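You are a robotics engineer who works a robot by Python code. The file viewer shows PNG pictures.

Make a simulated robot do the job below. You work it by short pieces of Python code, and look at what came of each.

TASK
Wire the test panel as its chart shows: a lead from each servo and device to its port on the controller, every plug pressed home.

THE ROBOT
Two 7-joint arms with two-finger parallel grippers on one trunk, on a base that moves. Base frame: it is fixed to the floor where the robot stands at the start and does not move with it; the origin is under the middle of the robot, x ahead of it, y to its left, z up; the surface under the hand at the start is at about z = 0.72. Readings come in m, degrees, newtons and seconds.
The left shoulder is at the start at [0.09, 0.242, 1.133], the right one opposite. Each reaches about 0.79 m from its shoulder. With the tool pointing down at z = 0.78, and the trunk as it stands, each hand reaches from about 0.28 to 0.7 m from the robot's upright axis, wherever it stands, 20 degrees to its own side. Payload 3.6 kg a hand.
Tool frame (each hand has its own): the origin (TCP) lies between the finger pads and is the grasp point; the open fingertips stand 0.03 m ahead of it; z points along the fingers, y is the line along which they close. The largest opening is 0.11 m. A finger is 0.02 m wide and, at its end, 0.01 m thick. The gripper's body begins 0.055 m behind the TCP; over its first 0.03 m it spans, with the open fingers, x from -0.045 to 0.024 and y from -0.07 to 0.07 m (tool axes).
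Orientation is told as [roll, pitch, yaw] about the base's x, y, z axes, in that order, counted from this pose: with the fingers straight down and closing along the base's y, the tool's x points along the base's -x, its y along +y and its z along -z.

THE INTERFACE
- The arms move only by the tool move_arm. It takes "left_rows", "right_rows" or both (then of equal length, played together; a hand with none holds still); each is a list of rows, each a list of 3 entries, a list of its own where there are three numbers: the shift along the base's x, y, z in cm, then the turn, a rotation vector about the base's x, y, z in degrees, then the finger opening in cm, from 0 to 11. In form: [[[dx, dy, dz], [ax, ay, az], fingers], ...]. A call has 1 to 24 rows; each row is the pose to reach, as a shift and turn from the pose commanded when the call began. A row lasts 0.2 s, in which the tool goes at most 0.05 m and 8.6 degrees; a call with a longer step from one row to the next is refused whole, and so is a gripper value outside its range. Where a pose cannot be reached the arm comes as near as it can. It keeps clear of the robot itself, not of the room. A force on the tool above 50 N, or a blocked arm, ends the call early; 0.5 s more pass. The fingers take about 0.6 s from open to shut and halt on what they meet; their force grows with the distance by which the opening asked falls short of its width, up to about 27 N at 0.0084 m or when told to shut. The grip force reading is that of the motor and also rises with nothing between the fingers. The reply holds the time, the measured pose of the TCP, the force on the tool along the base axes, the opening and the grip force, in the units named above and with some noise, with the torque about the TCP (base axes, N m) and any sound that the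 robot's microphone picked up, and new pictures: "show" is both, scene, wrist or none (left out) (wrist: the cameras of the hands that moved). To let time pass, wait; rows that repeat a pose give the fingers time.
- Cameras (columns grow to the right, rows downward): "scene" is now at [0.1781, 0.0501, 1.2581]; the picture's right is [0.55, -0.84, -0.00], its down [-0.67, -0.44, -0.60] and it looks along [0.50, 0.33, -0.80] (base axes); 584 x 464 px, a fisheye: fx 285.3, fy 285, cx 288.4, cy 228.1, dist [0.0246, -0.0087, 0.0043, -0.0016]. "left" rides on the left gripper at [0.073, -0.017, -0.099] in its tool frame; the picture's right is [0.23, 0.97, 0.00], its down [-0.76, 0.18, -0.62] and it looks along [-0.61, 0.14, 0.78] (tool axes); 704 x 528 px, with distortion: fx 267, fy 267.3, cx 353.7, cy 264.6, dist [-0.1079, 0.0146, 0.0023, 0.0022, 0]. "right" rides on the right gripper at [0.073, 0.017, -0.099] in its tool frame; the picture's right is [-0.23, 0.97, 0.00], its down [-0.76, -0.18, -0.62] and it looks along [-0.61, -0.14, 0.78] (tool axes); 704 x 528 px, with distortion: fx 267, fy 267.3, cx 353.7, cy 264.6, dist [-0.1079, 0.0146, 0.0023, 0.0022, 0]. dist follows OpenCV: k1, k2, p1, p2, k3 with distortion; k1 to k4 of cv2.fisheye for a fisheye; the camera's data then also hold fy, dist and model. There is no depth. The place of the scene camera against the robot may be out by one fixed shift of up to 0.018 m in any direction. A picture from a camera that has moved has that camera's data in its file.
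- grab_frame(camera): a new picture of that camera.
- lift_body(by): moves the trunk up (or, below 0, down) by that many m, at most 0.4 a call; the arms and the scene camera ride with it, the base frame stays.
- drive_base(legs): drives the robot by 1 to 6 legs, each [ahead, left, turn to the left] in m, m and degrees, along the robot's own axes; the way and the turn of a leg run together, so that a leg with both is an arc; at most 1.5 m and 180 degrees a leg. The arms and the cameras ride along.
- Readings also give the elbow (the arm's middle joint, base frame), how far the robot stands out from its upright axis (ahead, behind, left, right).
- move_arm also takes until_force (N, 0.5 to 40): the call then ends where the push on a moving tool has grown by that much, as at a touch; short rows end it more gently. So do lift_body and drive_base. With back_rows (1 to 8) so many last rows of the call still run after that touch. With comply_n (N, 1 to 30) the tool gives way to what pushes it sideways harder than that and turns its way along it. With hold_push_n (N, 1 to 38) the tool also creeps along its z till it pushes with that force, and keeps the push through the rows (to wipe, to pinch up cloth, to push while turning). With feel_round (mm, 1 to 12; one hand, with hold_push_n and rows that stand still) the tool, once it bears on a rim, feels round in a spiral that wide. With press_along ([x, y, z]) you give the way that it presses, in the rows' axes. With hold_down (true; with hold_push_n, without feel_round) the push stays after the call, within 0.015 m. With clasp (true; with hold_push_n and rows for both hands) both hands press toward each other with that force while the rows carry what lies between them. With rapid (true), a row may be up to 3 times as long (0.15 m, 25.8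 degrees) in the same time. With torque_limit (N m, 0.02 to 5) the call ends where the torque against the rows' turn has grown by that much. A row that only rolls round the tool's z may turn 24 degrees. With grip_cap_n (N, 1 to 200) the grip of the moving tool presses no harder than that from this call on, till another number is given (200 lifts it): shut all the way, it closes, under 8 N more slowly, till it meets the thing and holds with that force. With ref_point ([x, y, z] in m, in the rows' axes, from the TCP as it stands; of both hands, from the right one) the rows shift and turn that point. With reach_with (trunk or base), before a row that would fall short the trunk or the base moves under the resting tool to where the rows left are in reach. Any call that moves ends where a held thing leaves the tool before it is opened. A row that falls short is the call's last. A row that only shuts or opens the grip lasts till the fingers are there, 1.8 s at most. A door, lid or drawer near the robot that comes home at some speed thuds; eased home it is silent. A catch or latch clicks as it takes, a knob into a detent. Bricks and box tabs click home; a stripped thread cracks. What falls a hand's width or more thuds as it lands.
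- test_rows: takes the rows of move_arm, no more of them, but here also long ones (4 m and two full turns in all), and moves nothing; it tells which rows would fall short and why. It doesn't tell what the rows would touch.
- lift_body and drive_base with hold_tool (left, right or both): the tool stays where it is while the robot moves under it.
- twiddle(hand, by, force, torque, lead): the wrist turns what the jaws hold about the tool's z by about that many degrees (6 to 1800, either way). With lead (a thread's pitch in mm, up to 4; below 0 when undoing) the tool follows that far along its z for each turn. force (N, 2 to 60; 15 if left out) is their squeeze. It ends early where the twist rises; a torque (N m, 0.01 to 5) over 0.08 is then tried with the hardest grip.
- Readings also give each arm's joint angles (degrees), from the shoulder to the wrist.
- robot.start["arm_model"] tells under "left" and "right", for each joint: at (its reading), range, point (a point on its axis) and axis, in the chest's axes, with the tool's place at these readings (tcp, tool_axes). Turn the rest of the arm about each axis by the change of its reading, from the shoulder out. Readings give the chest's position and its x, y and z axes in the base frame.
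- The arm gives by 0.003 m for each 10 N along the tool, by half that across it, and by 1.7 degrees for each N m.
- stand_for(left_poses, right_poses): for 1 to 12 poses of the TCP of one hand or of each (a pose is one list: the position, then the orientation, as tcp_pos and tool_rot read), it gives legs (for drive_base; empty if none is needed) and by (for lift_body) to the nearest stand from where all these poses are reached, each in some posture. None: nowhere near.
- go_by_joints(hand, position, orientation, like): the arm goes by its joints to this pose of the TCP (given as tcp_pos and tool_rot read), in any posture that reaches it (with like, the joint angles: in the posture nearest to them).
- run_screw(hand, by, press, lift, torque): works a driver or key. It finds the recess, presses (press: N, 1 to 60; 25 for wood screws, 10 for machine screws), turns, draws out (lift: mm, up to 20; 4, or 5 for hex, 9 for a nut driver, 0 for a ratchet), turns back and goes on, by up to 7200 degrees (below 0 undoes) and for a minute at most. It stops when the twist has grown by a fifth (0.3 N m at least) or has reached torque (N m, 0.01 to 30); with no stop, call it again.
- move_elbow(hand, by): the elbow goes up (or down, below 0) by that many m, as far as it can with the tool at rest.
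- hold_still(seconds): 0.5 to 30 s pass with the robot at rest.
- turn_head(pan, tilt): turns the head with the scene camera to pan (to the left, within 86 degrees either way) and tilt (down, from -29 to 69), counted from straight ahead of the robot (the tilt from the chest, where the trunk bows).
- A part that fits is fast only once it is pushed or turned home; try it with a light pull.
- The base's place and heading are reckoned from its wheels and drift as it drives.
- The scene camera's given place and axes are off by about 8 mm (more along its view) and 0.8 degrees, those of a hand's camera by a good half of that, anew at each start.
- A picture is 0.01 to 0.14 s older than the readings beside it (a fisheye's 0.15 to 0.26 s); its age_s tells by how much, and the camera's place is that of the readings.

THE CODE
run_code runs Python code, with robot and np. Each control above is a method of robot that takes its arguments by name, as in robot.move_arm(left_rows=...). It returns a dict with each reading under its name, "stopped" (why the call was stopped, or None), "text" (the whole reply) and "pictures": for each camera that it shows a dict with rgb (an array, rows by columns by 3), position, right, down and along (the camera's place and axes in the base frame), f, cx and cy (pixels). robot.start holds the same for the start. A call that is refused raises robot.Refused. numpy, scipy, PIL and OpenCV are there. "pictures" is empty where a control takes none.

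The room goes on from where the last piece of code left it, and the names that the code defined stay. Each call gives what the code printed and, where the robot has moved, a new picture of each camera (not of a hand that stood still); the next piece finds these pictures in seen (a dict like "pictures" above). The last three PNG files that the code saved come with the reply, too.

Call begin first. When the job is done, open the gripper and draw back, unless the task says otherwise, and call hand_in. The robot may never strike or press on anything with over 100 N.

Request:
begin()

```text
The code runs in /workdir/runs/start0.
time: 0.0
left_tcp_pos: [0.4131, 0.359, 1.0637]
left_tool_rot: [0.0, 0.0, 0.1]
left_ft_force: [-0.8, 0.1, 0.6]
left_wrist_torque: [-0.02, 0.02, -0.01]
left_finger_gap: 0.1103
left_grasp_force: 0.1
left_joint angles: [-3.2, 124.0, 19.4, 117.0, 148.0, -92.4, 61.3]
left_elbow: [0.1628, 0.4968, 1.3051]
right_tcp_pos: [0.4745, 0.0004, 1.0172]
right_tool_rot: [0.0, 0.0, -0.1]
right_ft_force: [0.2, -0.4, 0.0]
right_wrist_torque: [0.0, 0.0, 0.01]
right_finger_gap: 0.11
right_grasp_force: 0.1
right_joint angles: [119.2, 11.5, -98.3, 91.6, -104.6, 102.8, -134.0]
right_elbow: [0.3892, -0.2771, 1.2264]
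trunk travel left (down, up): [-0.25, 0.513]
robot x, y, heading: [0.0004, -0.0009, 0.1]
stands out: [0.534, 0.275, 0.574, 0.335]
chest position: [0.0714, -0.0002, 1.1372]
chest axes: [[0.9805, 0.0, -0.1965], [0.0, 1.0, -0.0002], [0.1965, 0.0002, 0.9805]]
head pan, tilt: [33.1, 53.0]
at 0 s; pictures: scene, right, left
```

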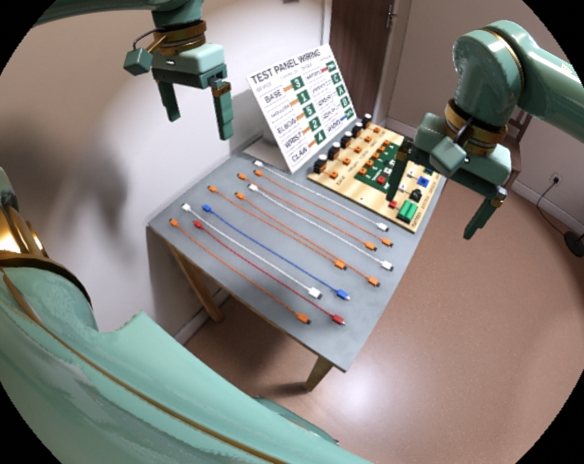

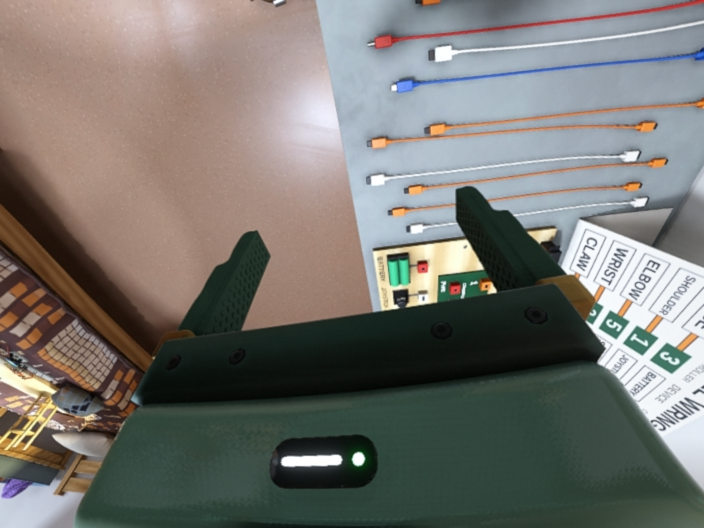

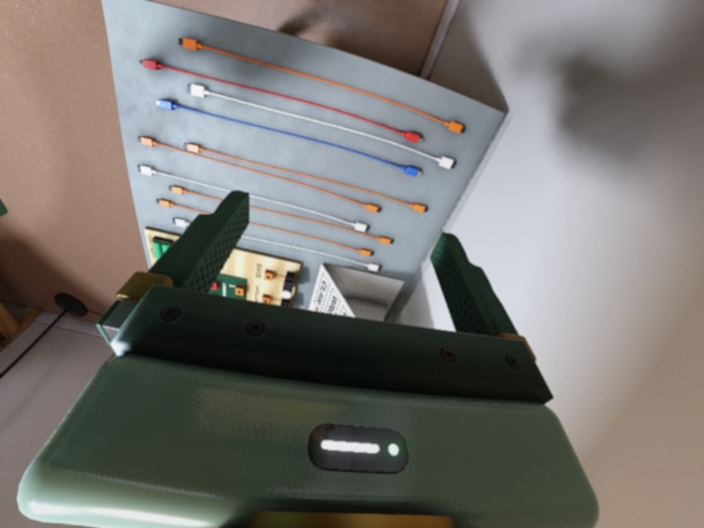

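```python
import cv2, numpy as np
from PIL import Image
print(robot.start.keys())
for k,p in robot.start['pictures'].items():
    print(k,{a:(b if a!='rgb' else b.shape) for a,b in p.items()})
print(robot.start['arm_model'])
def sv(img,name,box=None,s=1):
    if isinstance(img,dict): img=img['rgb']
    if box: img=img[box[1]:box[3],box[0]:box[2]]
    if s!=1: img=cv2.resize(img,None,fx=s,fy=s,interpolation=cv2.INTER_CUBIC)
    Image.fromarray(img).save(name+'.png')
sv(robot.start['pictures']['scene'],'a',(230,30,460,250),5)
sv(robot.start['pictures']['scene'],'b',(140,130,420,380),4)
```

```text
dict_keys(['stopped', 'text', 'time', 'left_tcp_pos', 'left_tool_rot', 'left_ft_force', 'left_wrist_torque', 'left_finger_gap', 'left_grasp_force', 'left_joint angles', 'left_elbow', 'right_tcp_pos', 'right_tool_rot', 'right_ft_force', 'right_wrist_torque', 'right_finger_gap', 'right_grasp_force', 'right_joint angles', 'right_elbow', 'trunk travel left (down, up)', 'robot x, y, heading', 'stands out', 'chest position', 'chest axes', 'head pan, tilt', 'pictures', 'arm_model'])
scene {'position': array([0.1781, 0.0501, 1.2581]), 'right': array([ 5.464e-01, -8.375e-01, -2.000e-04]), 'down': array([-0.6692, -0.4365, -0.6013]), 'along': array([ 0.5035,  0.3287, -0.799 ]), 'f': 285.3, 'cx': 288.4, 'cy': 228.1, 'fy': 285.0, 'dist': array([ 0.0246, -0.0087,  0.0043, -0.0016]), 'model': 'fisheye', 'age_s': 0.181, 'rgb': (464, 584, 3)}
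right {'position': array([0.4032, 0.015 , 1.1188]), 'right': array([ 2.253e-01,  9.743e-01, -2.000e-04]), 'down': array([ 0.7627, -0.1763,  0.6223]), 'along': array([ 0.6062, -0.1404, -0.7828]), 'f': 267.0, 'cx': 353.7, 'cy': 264.6, 'fy': 267.3, 'dist': array([-0.1079,  0.0146,  0.0023,  0.0022,  0.    ]), 'model': 'radial', 'age_s': 0.055, 'rgb': (528, 704, 3)}
left {'position': array([0.3412, 0.3408, 1.1629]), 'right': array([-0.2277,  0.9737, -0.    ]), 'down': array([0.7618, 0.1781, 0.623 ]), 'along': array([ 0.6066,  0.1418, -0.7823]), 'f': 267.0, 'cx': 353.7, 'cy': 264.6, 'fy': 267.3, 'dist': array([-0.1079,  0.0146,  0.0023,  0.0022,  0.    ]), 'model': 'radial', 'age_s': 0.037, 'rgb': (528, 704, 3)}
{'left': {'at': [-3.19, 123.99, 19.36, 116.97, 148.05, -92.37, 61.28], 'range': [[-66.0, 170.0], [-23.0, 147.0], [-147.0, 147.0], [2.0, 144.0], [-164.0, 164.0], [-164.0, 164.0], [-172.0, 172.0]], 'point': [[0.0193, 0.1735, 0.0002], [0.0193, 0.2415, 0.0002], [0.0222, 0.3191, 0.0525], [0.0568, 0.4948, 0.1809], [0.1476, 0.464, 0.1933], [0.3119, 0.358, 0.1826], [0.3228, 0.358, 0.1286]], 'axis': [[0.0, -1.0, -0.0002], [0.9985, 0.0, -0.055], [-0.0307, -0.829, -0.5584], [0.288, 0.5276, -0.7992], [-0.8391, 0.5412, 0.0549], [-0.8428, -0.417, 0.3403], [-0.1973, -0.0005, 0.9803]], 'slides': [False, False, False, False, False, False, False], 'tcp': [0.3494, 0.3581, -0.0037], 'tool_axes': [[-0.9803, -0.0009, -0.1973], [-0.001, 1.0, 0.0003], [0.1973, 0.0005, -0.9803]]}, 'right': {'at': [119.24, 11.54, -98.27, 91.64, -104.57, 102.8, -134.01], 'range': [[-66.0, 170.0], [-23.0, 147.0], [-147.0, 147.0], [2.0, 144.0], [-164.0, 164.0], [-164.0, 164.0], [-172.0, 172.0]], 'point': [[0.0193, -0.1739, 0.0001], [0.0193, -0.2419, 0.0001], [0.0993, -0.2606, 0.045], [0.2931, -0.2761, 0.1488], [0.3383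, -0.1912, 0.1588], [0.3811, -0.0003, 0.1506], [0.3919, -0.0003, 0.0966]], 'axis': [[0.0, -1.0, -0.0002], [0.489, 0.0002, -0.8723], [0.8547, -0.2001, 0.4791], [-0.4588, 0.1407, 0.8773], [0.2184, 0.9749, -0.0422], [-0.5126, 0.6013, -0.6129], [0.1963, -0.0002, -0.9805]], 'slides': [False, False, False, False, False, False, False], 'tcp': [0.4184, -0.0003, -0.0357], 'tool_axes': [[-0.9805, -0.0004, -0.1964], [-0.0003, 1.0, -0.0002], [0.1963, -0.0002, -0.9805]]}}
at 0 s; pictures: a.png, b.png
```

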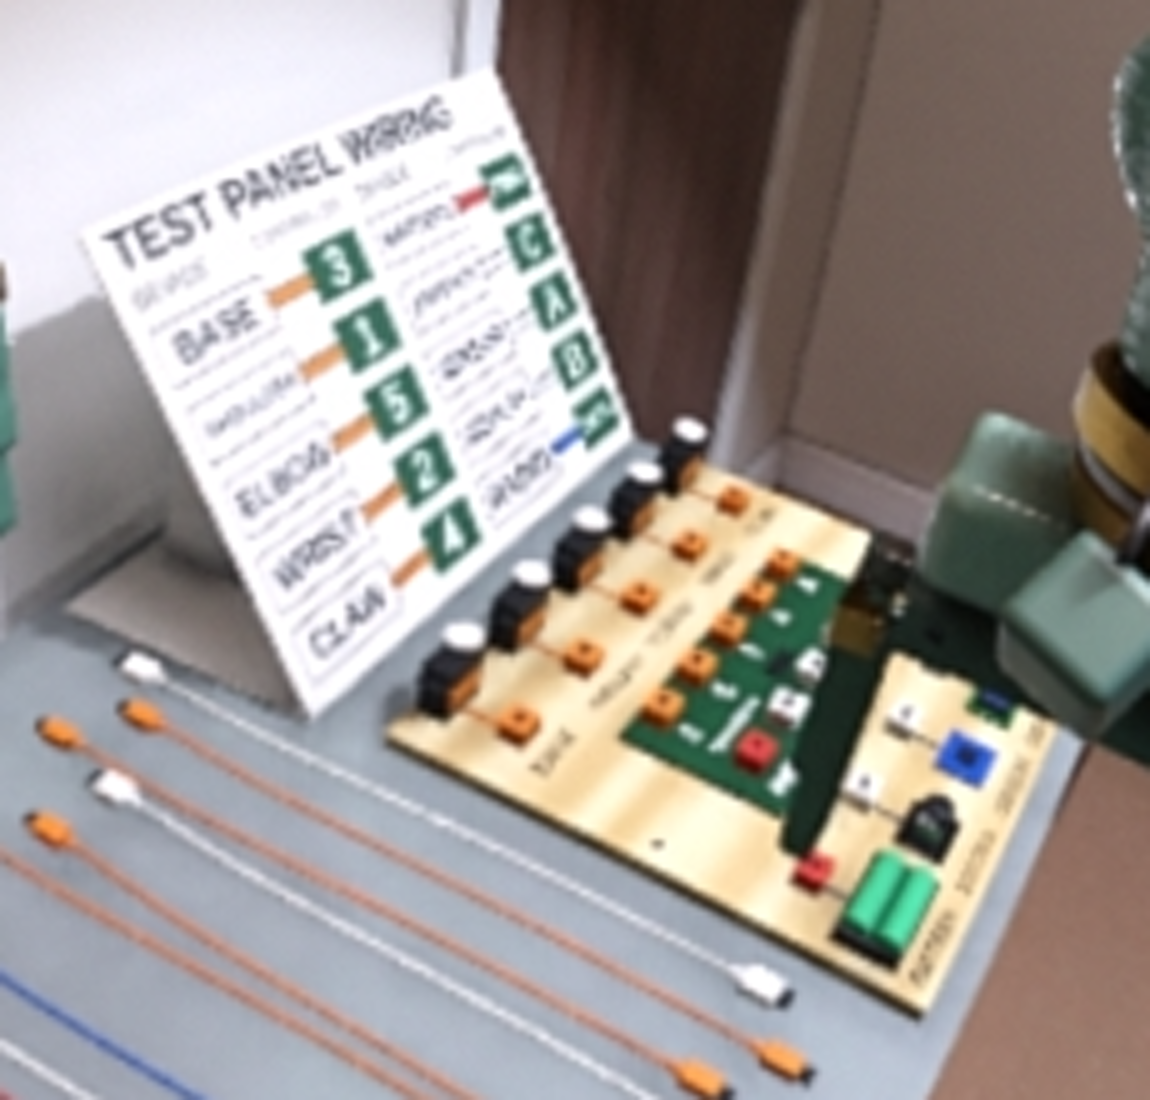

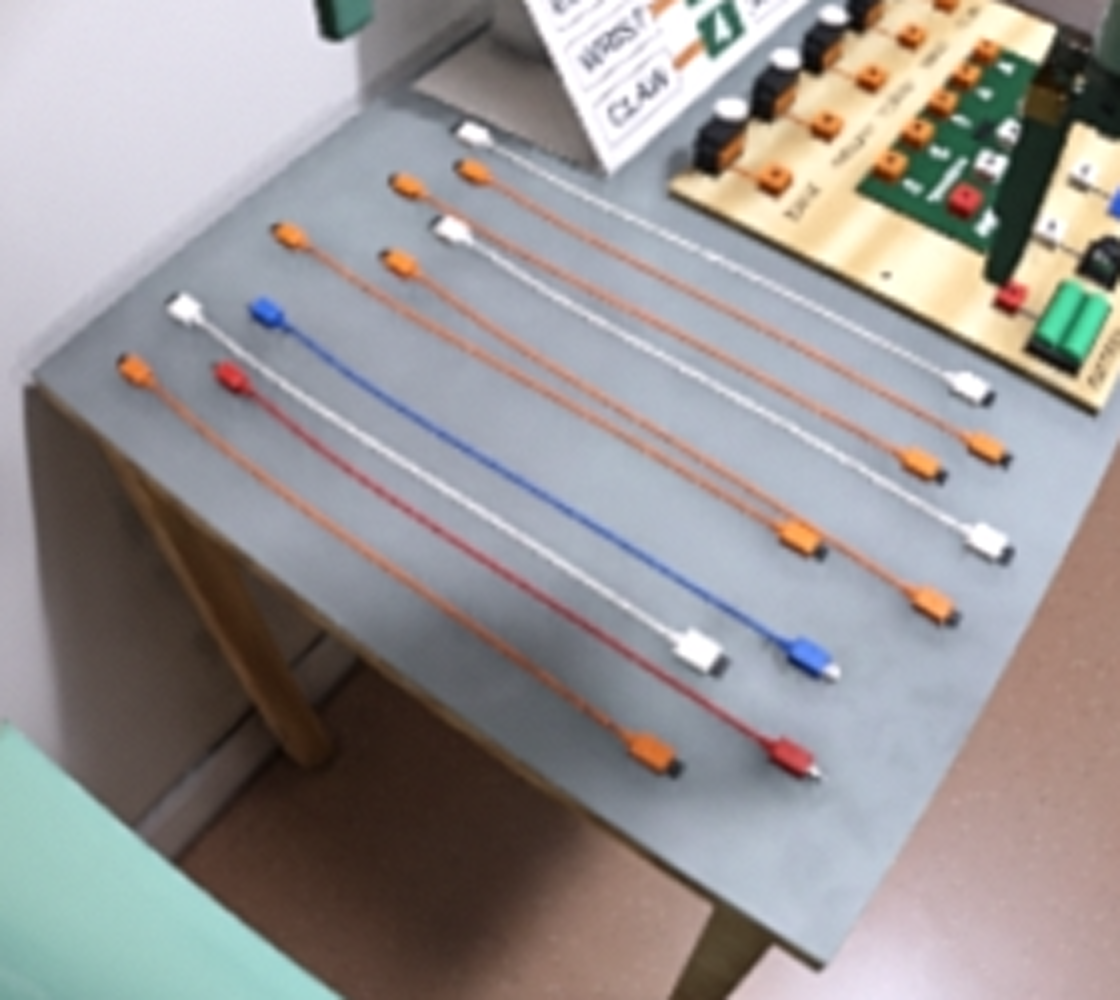

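```python
from scipy.spatial.transform import Rotation as Rot
np.set_printoptions(precision=4,suppress=True,linewidth=150)
def K_(p): return np.array([[p['f'],0,p['cx']],[0,p['fy'],p['cy']],[0,0,1.]])
def Rc(p):
    M=np.array([p['right'],p['down'],p['along']]).T
    u,s,vt=np.linalg.svd(M); return u@vt
def undist(p,uv):
    uv=np.array(uv,float).reshape(-1,1,2)
    if p['model']=='fisheye':
        return cv2.fisheye.undistortPoints(uv,K_(p),np.array(p['dist'])).reshape(-1,2)
    return cv2.undistortPointsIter(uv,K_(p),np.array(p['dist']),None,None,(cv2.TERM_CRITERIA_COUNT|cv2.TERM_CRITERIA_EPS,100,1e-9)).reshape(-1,2)
def rays(p,uv):
    n=undist(p,uv); d=np.c_[n,np.ones(len(n))]@Rc(p).T
    return d/np.linalg.norm(d,axis=1,keepdims=True)
def onz(p,uv,z):
    d=rays(p,uv); o=np.array(p['position'])
    r=o+d*((z-o[2])/d[:,2])[:,None]
    return r[0] if np.ndim(uv)==1 else r
def proj(p,X):
    X=np.array(X,float); one=X.ndim==1
    c=(X.reshape(-1,3)-p['position'])@Rc(p)
    x=c[:,0]/c[:,2]; y=c[:,1]/c[:,2]
    if p['model']=='fisheye':
        rr=np.hypot(c[:,0],c[:,1]); th=np.arctan2(rr,c[:,2]); k=p['dist']
        td=th*(1+k[0]*th**2+k[1]*th**4+k[2]*th**6+k[3]*th**8)
        xd=td*c[:,0]/np.maximum(rr,1e-9); yd=td*c[:,1]/np.maximum(rr,1e-9)
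    else:
        k1,k2,p1,p2,k3=p['dist']; r2=x*x+y*y; f=1+k1*r2+k2*r2**2+k3*r2**3
        xd=x*f+2*p1*x*y+p2*(r2+2*x*x); yd=y*f+p1*(r2+2*y*y)+2*p2*x*y
    r=np.c_[xd*p['f']+p['cx'],yd*p['fy']+p['cy']]
    return r[0] if one else r
def ortho(p,x0,x1,y0,y1,z,res=0.001,grid=0.05):
    # picture: right = +x, up = +y
    xs=np.arange(x0,x1,res); ys=np.arange(y1,y0,-res)
    X,Y=np.meshgrid(xs,ys)
    P=np.c_[X.ravel(),Y.ravel(),np.full(X.size,z)]
    uv=proj(p,P).astype(np.float32)
    c=(P-p['position'])@Rc(p)
    uv[c[:,2]<0.01]=-10
    im=cv2.remap(p['rgb'],uv[:,0].reshape(X.shape),uv[:,1].reshape(X.shape),cv2.INTER_CUBIC)
    if grid:
        for gx in np.arange(np.ceil(x0/grid)*grid,x1,grid):
            u=int(round((gx-x0)/res)); cv2.line(im,(u,0),(u,10),(255,255,0),1); cv2.putText(im,'%.3f'%gx,(u-15,22),0,0.4,(255,255,0),1)
            for gy in np.arange(np.ceil(y0/grid)*grid,y1,grid):
                v=int(round((y1-gy)/res)); cv2.drawMarker(im,(u,v),(255,0,255),cv2.MARKER_CROSS,5,1)
        for gy in np.arange(np.ceil(y0/grid)*grid,y1,grid):
            v=int(round((y1-gy)/res)); cv2.putText(im,'%.3f'%gy,(0,v+4),0,0.4,(255,255,0),1)
    return im
S0=robot.start['pictures']
sv(ortho(S0['scene'],0.15,1.05,-0.1,0.65,0.72,0.0008),'a')
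sv(ortho(S0['right'],0.15,1.05,-0.1,0.65,0.72,0.0008),'b')
sv(ortho(S0['left'],0.15,1.05,-0.1,0.65,0.72,0.0008),'c')
```

```text
at 0 s; pictures: a.png, b.png, c.png
```

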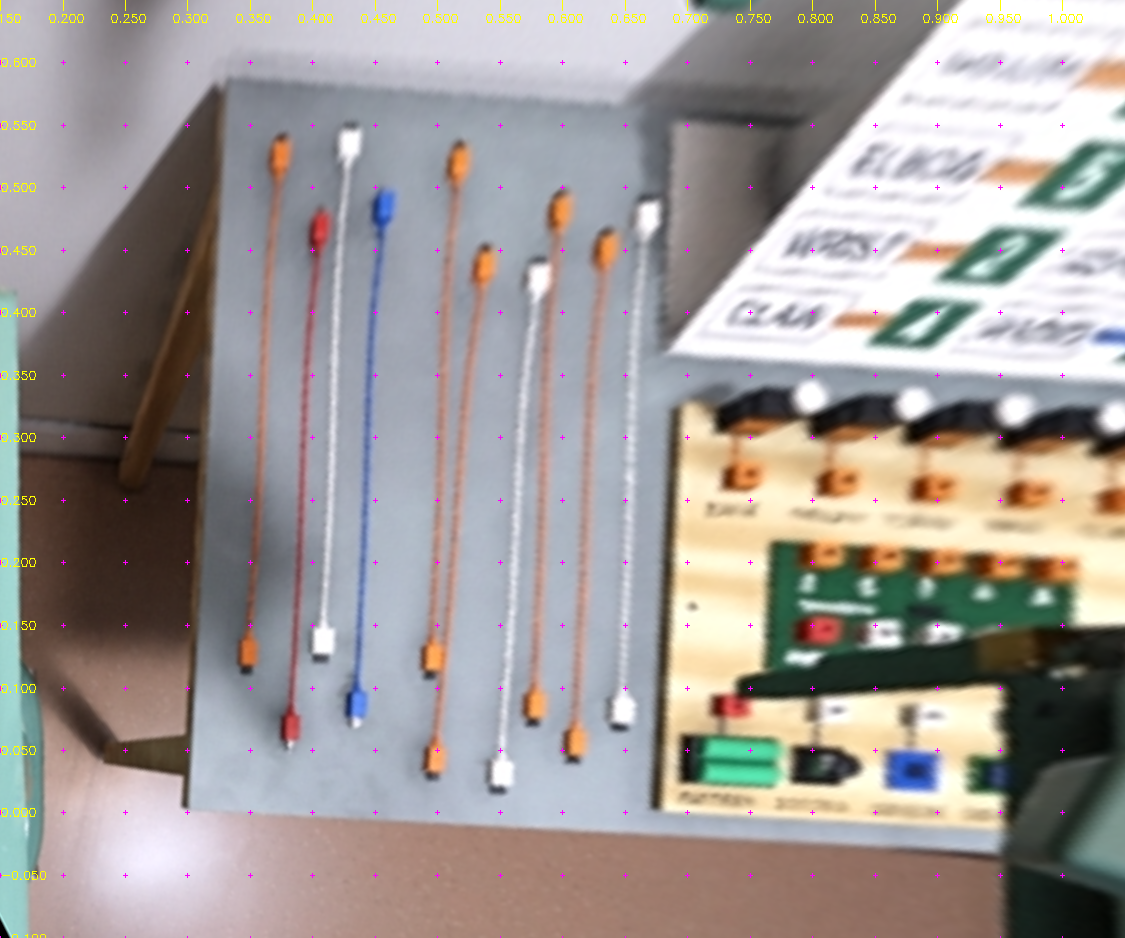

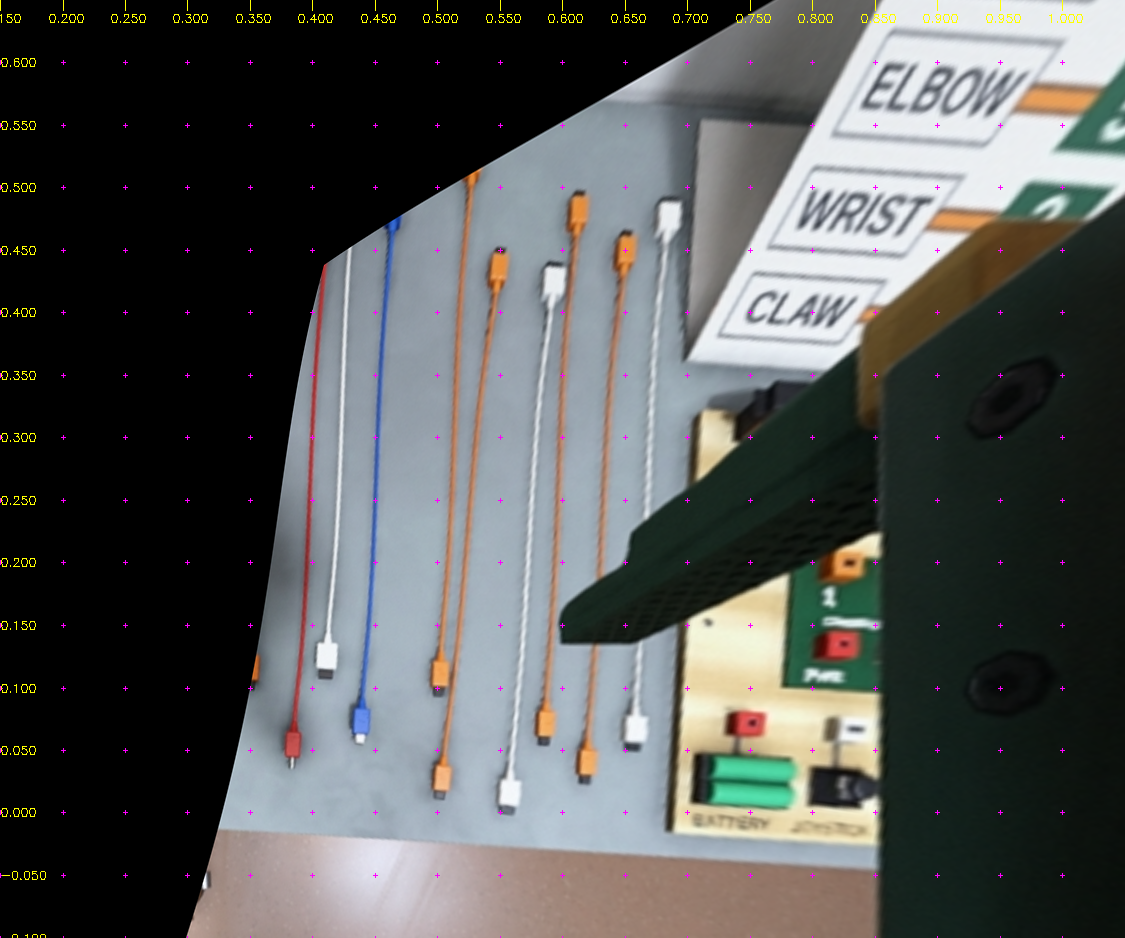

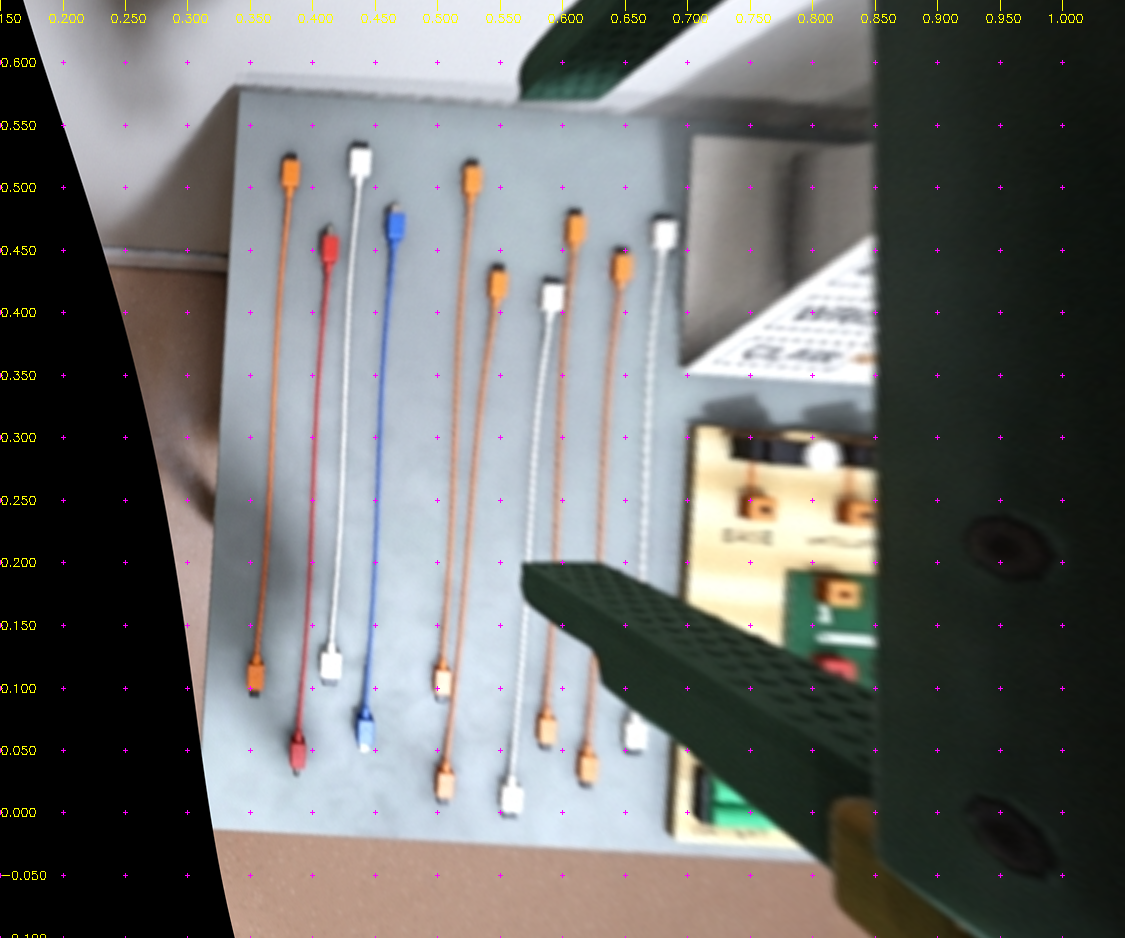

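```python
r=robot.turn_head(pan=0,tilt=45); A=r['pictures']['scene']
r=robot.turn_head(pan=-50,tilt=45); B=r['pictures']['scene']
r=robot.turn_head(pan=-86,tilt=45); C=r['pictures']['scene']
sv(np.hstack([A['rgb'],B['rgb'],C['rgb']]),'a')
sv(ortho(B,-1,2.0,-2,1,0.0,0.003,0.25),'b')
sv(ortho(C,-1,2.0,-2,1,0.0,0.003,0.25),'c')
print(r['text'])
```

```text
time: 4.4
left_tcp_pos: [0.4134, 0.359, 1.0637]
left_tool_rot: [0.0, 0.0, 0.1]
left_ft_force: [-0.2, 0.2, 0.1]
left_wrist_torque: [-0.04, -0.02, 0.0]
left_finger_gap: 0.1103
left_grasp_force: 0.1
left_joint angles: [-3.3, 124.0, 19.4, 116.9, 148.1, -92.4, 61.2]
left_elbow: [0.1648, 0.495, 1.3037]
right_tcp_pos: [0.4744, 0.0005, 1.0176]
right_tool_rot: [0.0, 0.1, -0.1]
right_ft_force: [0.3, -0.1, -0.2]
right_wrist_torque: [0.02, -0.02, -0.02]
right_finger_gap: 0.11
right_grasp_force: 0.0
right_joint angles: [119.3, 11.5, -98.3, 91.6, -104.5, 102.9, -134.1]
right_elbow: [0.3892, -0.2771, 1.2264]
trunk travel left (down, up): [-0.25, 0.513]
robot x, y, heading: [0.0004, -0.0009, 0.1]
stands out: [0.534, 0.275, 0.574, 0.335]
chest position: [0.0714, -0.0002, 1.1372]
chest axes: [[0.9805, 0.0, -0.1965], [0.0, 1.0, -0.0002], [0.1965, 0.0002, 0.9805]]
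head pan, tilt: [-85.9, 45.0]
at 4 s; pictures: scene, a.png, b.png, c.png
```

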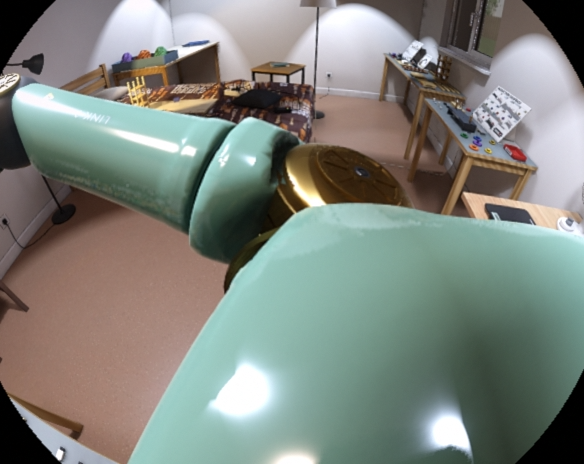

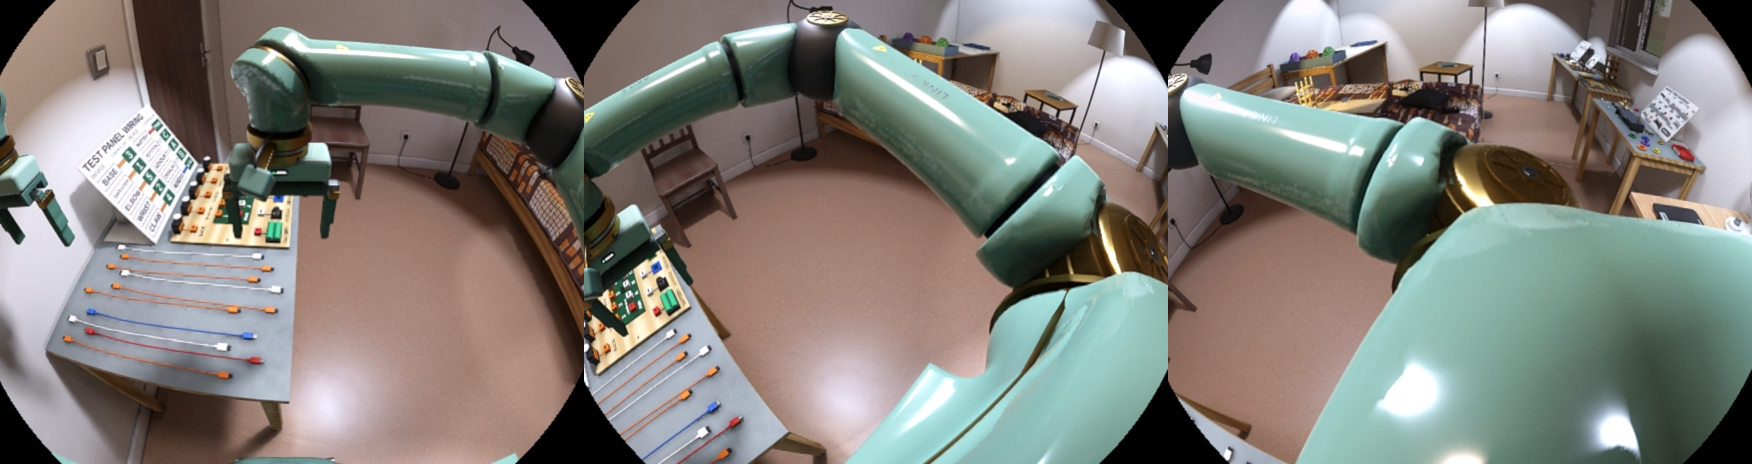

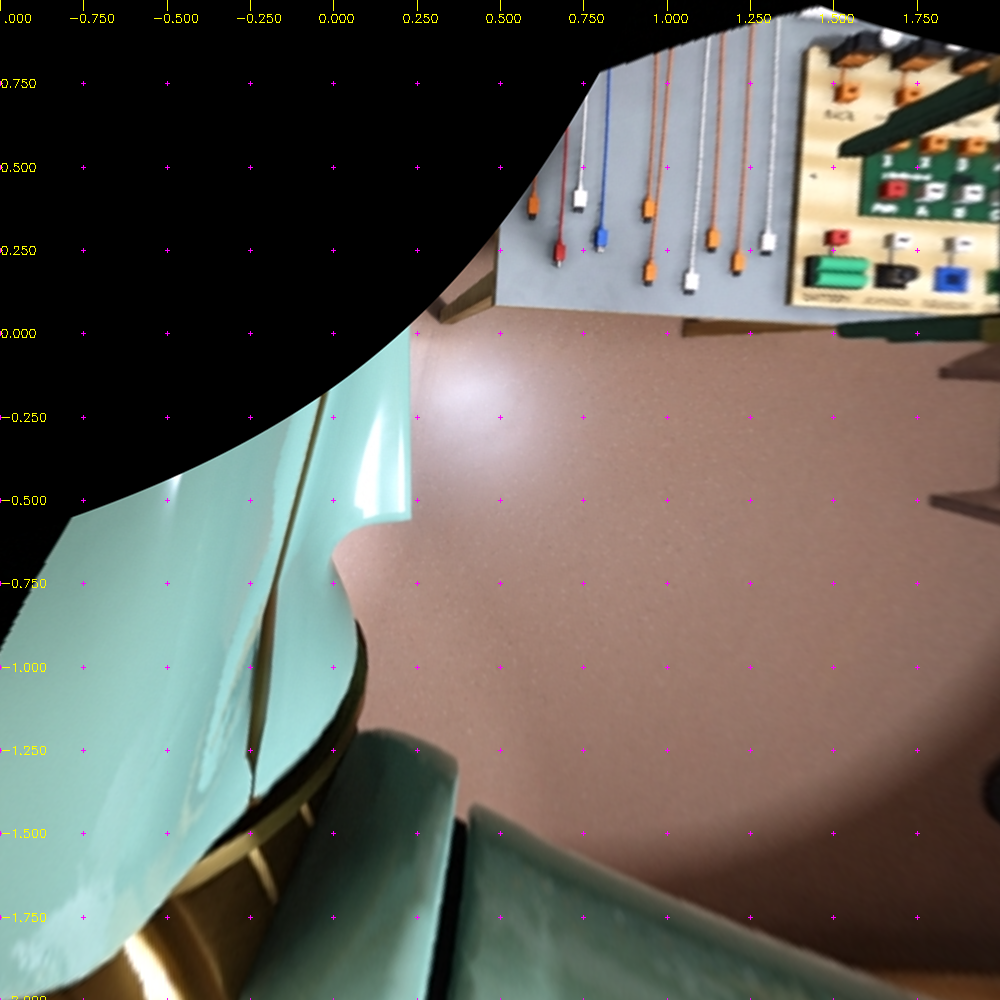

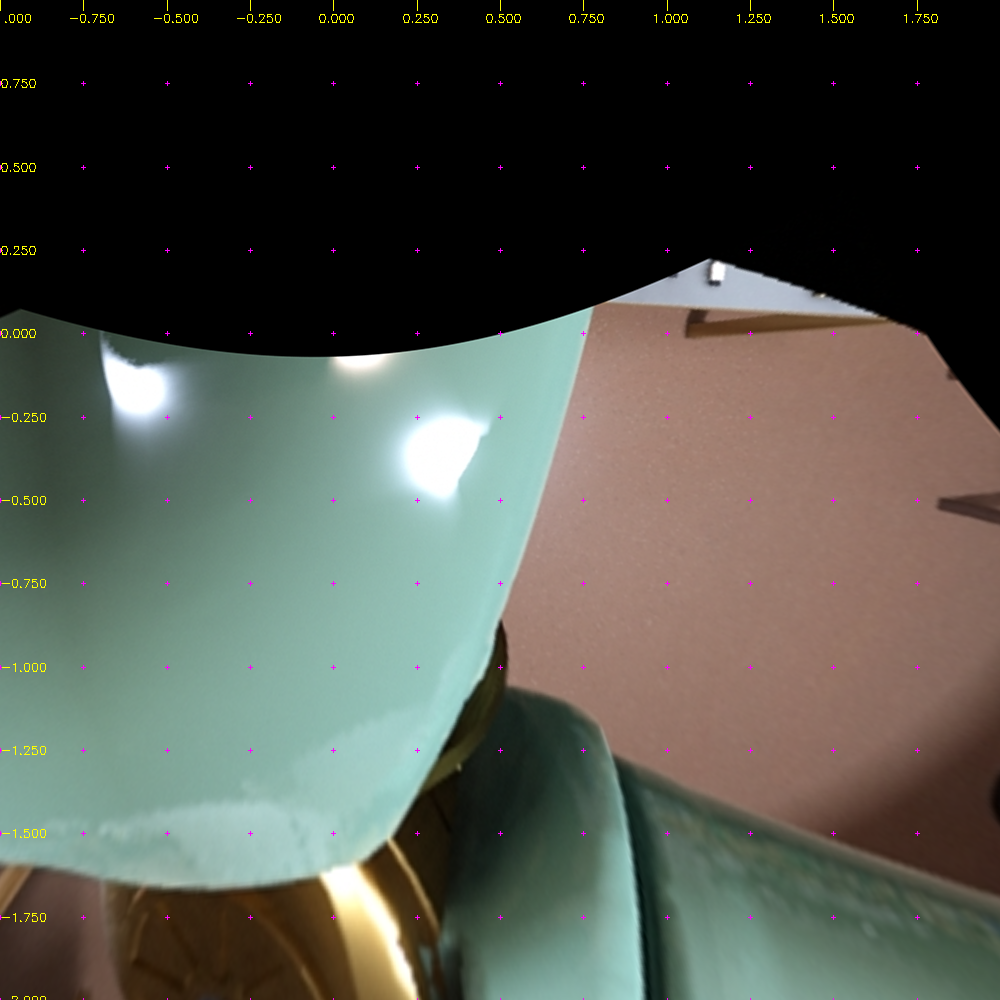

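```python
r=robot.turn_head(pan=0,tilt=45)
r=robot.drive_base(legs=[[0,-0.58,0],[0.7,0,0],[0,0,87]])
print(r['text'])
```

```text
time: 22.6
left_tcp_pos: [0.3703, -0.1546, 1.0632]
left_tool_rot: [-0.1, 0.0, 85.8]
left_ft_force: [-0.4, -0.5, -0.3]
left_wrist_torque: [0.02, 0.01, -0.05]
left_finger_gap: 0.1103
left_grasp_force: 0.0
left_joint angles: [-3.2, 124.0, 19.4, 116.9, 148.1, -92.4, 61.2]
left_elbow: [0.2169, -0.3964, 1.3044]
right_tcp_pos: [0.7318, -0.1198, 1.0185]
right_tool_rot: [0.0, 0.1, 85.8]
right_ft_force: [0.8, 0.0, 0.0]
right_wrist_torque: [0.01, 0.0, -0.03]
right_finger_gap: 0.11
right_grasp_force: 0.0
right_joint angles: [119.3, 11.5, -98.3, 91.6, -104.5, 102.8, -134.1]
right_elbow: [1.002, -0.2285, 1.2239]
trunk travel left (down, up): [-0.25, 0.513]
robot x, y, heading: [0.6964, -0.5897, 85.6]
stands out: [0.534, 0.312, 0.574, 0.335]
chest position: [0.7024, -0.524, 1.1372]
chest axes: [[0.0723, 0.9778, -0.1965], [-0.9973, 0.0738, 0.0], [0.0145, 0.196, 0.9805]]
head pan, tilt: [0.1, 45.0]
at 23 s; pictures: scene, right, left
```

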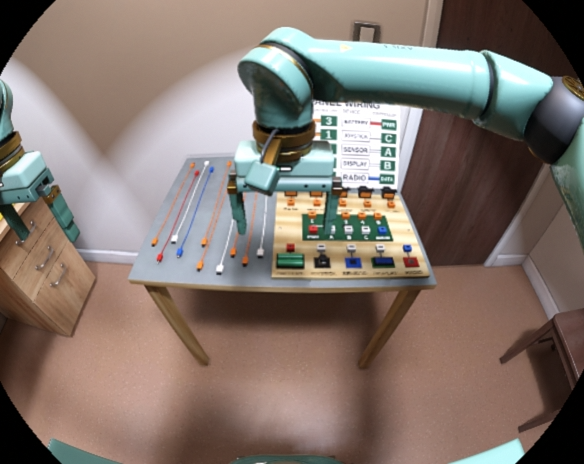

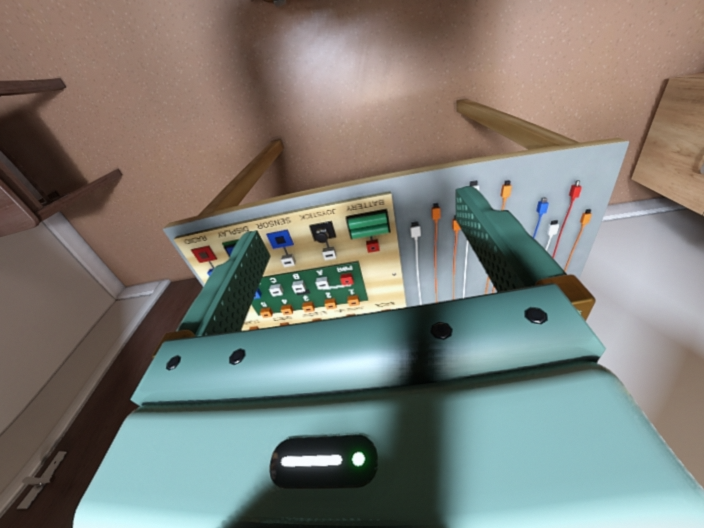

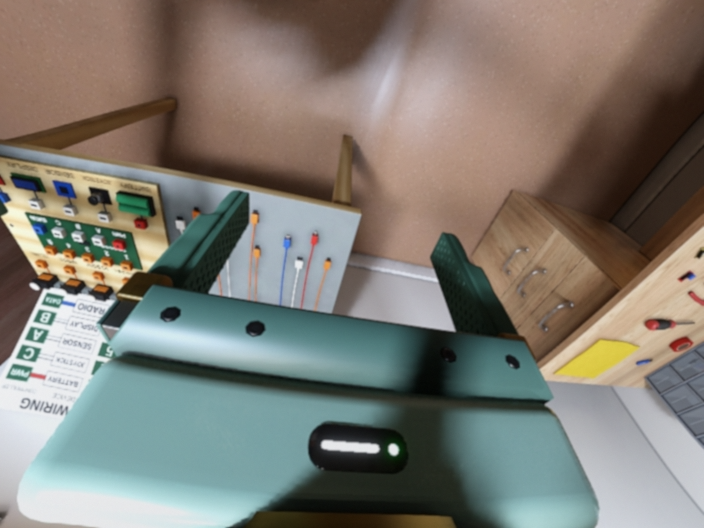

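```python
R0=np.diag([-1.,1,-1])
LAST={'r':r}
def toR(e): return Rot.from_euler('xyz',e,degrees=True).as_matrix()@R0
def toE(R): return Rot.from_matrix(R@R0).as_euler('xyz',degrees=True)
def rv(v): return Rot.from_rotvec(np.array(v,float),degrees=True).as_matrix()
def torv(R): return Rot.from_matrix(R).as_rotvec(degrees=True)
def upd(r):
    LAST['r']=r
    if r.get('stopped'): print('STOPPED:',r['stopped'])
    return r
def pose(h,r=None):
    r=r or LAST['r']; return np.array(r[h+'_tcp_pos']),toR(r[h+'_tool_rot'])
GR={'left':11.,'right':11.}
def plan(h,wps,step=0.04,ast=7.5):
    p0,Ra=pose(h); out=[]; pp,RR=p0,Ra
    for p,R in wps:
        p=pp if p is None else np.array(p,float); R=RR if R is None else R
        d=torv(R@RR.T); n=max(1,int(np.ceil(max(np.linalg.norm(p-pp)/step,np.linalg.norm(d)/ast))))
        for i in range(1,n+1): out.append((pp+(p-pp)*i/n, rv(d*i/n)@RR))
        pp,RR=p,R
    return out
def rows_of(h,path,base,g):
    return [[list((p-base[0])*100),list(torv(R@base[1].T)),g] for p,R in path]
def go(h,p=None,R=None,g=None,step=0.04,ast=7.5,via=(),**kw):
    if g is not None: GR[h]=g
    path=plan(h,list(via)+[(p,R)],step,ast); base=pose(h)
    while path:
        ch,path=path[:20],path[20:]
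        r=upd(robot.move_arm(**{h+'_rows':rows_of(h,ch,base,GR[h])},**kw)); base=ch[-1]
        if r['stopped']: break
    return r
def st(r=None):
    r=r or LAST['r']
    for h in('left','right'):
        print(h,r[h+'_tcp_pos'],r[h+'_tool_rot'],'F',r[h+'_ft_force'],'gap',r[h+'_finger_gap'],r[h+'_grasp_force'],'q',r[h+'_joint angles'],'el',r[h+'_elbow'])
    print('t',r['time'],'base',r['robot x, y, heading'],'chest',r['chest position'])
p,R=pose('right')
go('right',p+[0.28,0,0.0],R)
r=upd(robot.drive_base(legs=[[0.25,0,1.5]])); st()
sv(r['pictures']['scene'],'a',(270,20,520,330),4)
```

```text
left [0.3705, 0.0888, 1.0632] [0.0, 0.0, 87.5] F [-0.5, -0.3, -0.6] gap 0.1103 0.1 q [-3.3, 124.0, 19.4, 116.9, 148.1, -92.4, 61.2] el [0.2227, -0.1601, 1.3028]
right [1.0112, 0.1427, 1.0185] [0.0, 0.2, 87.6] F [-0.6, 0.0, -0.5] gap 0.11 0.0 q [127.7, 53.1, -110.7, 104.3, -108.1, 105.6, -165.4] el [1.1944, -0.0773, 1.2186]
t 28.4 base [0.7076, -0.3412, 87.6] chest [0.7133, -0.2703, 1.1366]
at 28 s; pictures: scene, right, left, a.png
```

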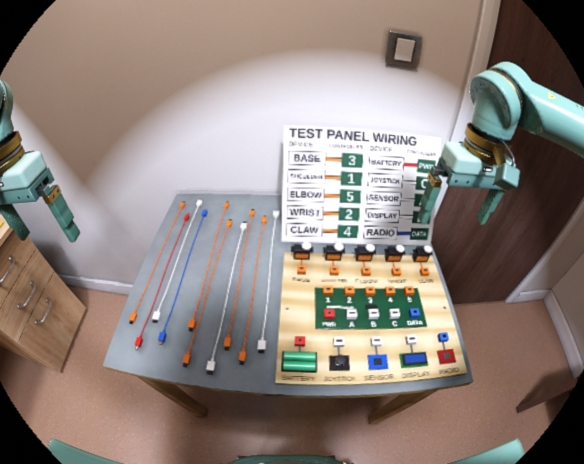

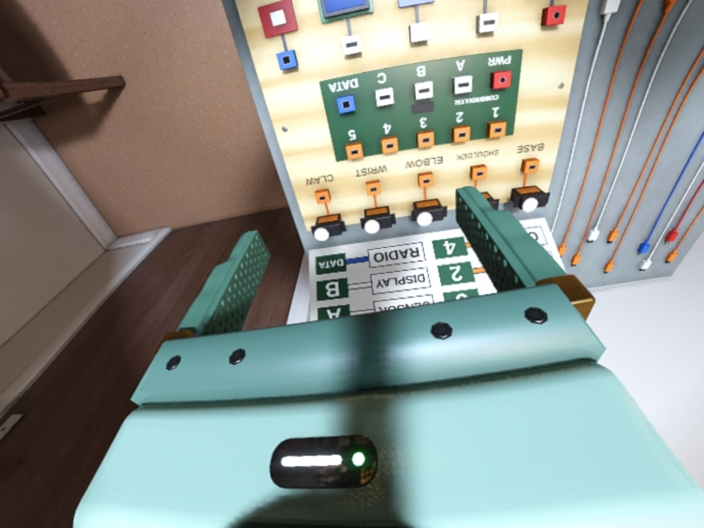

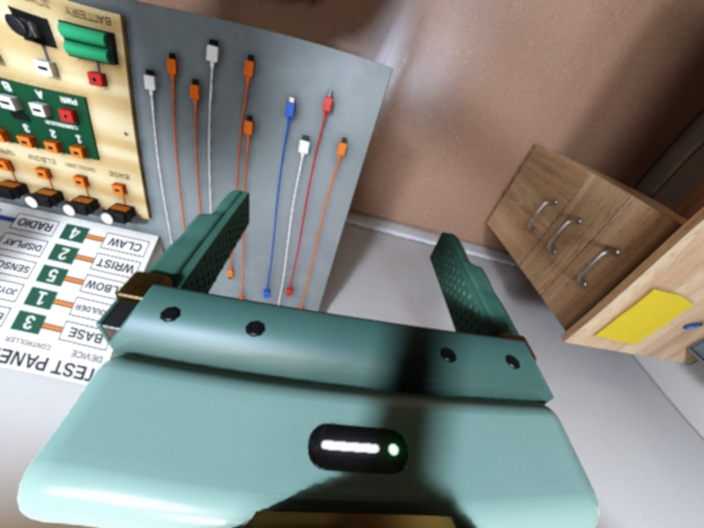

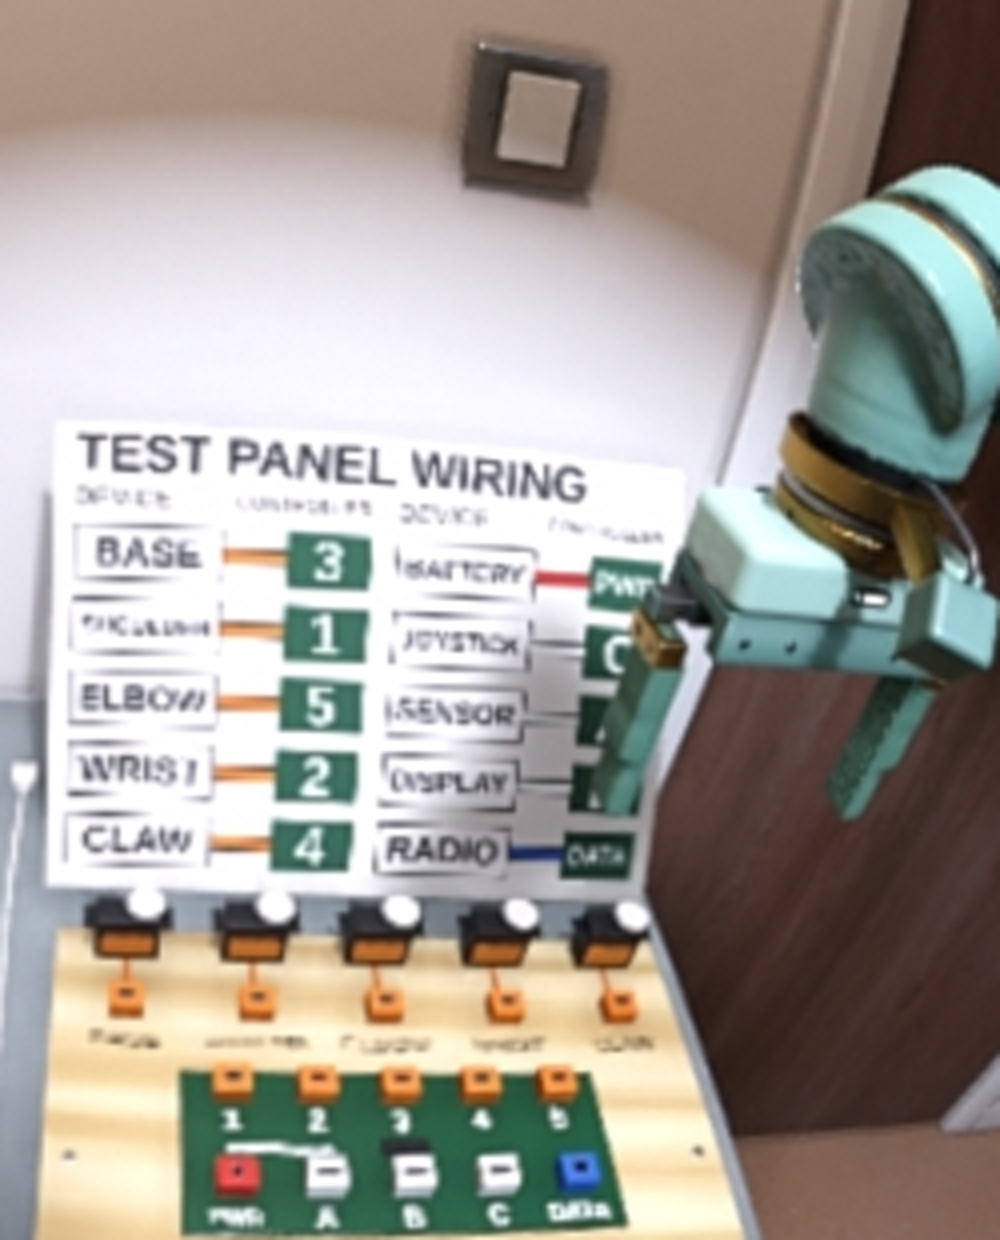

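```python
PSI=-2.7
def RT(tilt=0,yaw=0):
    # tilt>0: fingers point away from robot (+y) ; yaw about z
    return rv([0,0,PSI+yaw])@rv([tilt,0,0])@toR([0,0,90])
print(RT(30)[:,2])
def snap(h):
    r=robot.grab_frame(camera=h)
    p=r['pictures'][h]
    if h+'_tcp_pos' in r:
        LAST['r']=r
    if h!='scene': p['tp'],p['tR']=pose(h)
    p['h']=h; p['base']=LAST['r']['robot x, y, heading']
    return p
go('right',[0.90,0.17,0.85],RT(0))
go('left',[0.47,0.13,0.82],RT(0))
a=snap('right'); b=snap('left'); st()
sv(a,'a',(100,0,604,300),3); sv(b,'b',(100,0,604,300),3)
print(robot.grab_frame(camera='left').keys())
```

```text
[ 0.0236  0.4994 -0.866 ]
left [0.4709, 0.1308, 0.8173] [0.0, 0.1, 87.5] F [0.3, -0.1, 1.5] gap 0.1103 0.1 q [-54.6, 140.8, 33.3, 111.0, 109.5, -53.6, 74.6] el [0.2979, 0.0122, 1.2058]
right [0.898, 0.1669, 0.8507] [0.0, 0.1, 87.6] F [0.0, 0.6, 0.5] gap 0.11 0.0 q [104.1, 34.8, -109.2, 98.0, -115.3, 85.7, -142.1] el [1.1219, 0.0072, 1.1305]
t 32.1 base [0.7076, -0.3413, 87.6] chest [0.7126, -0.2675, 1.1317]
dict_keys(['stopped', 'text', 'taken', 'pictures'])
at 32 s; pictures: scene, right, left, a.png, b.png
```

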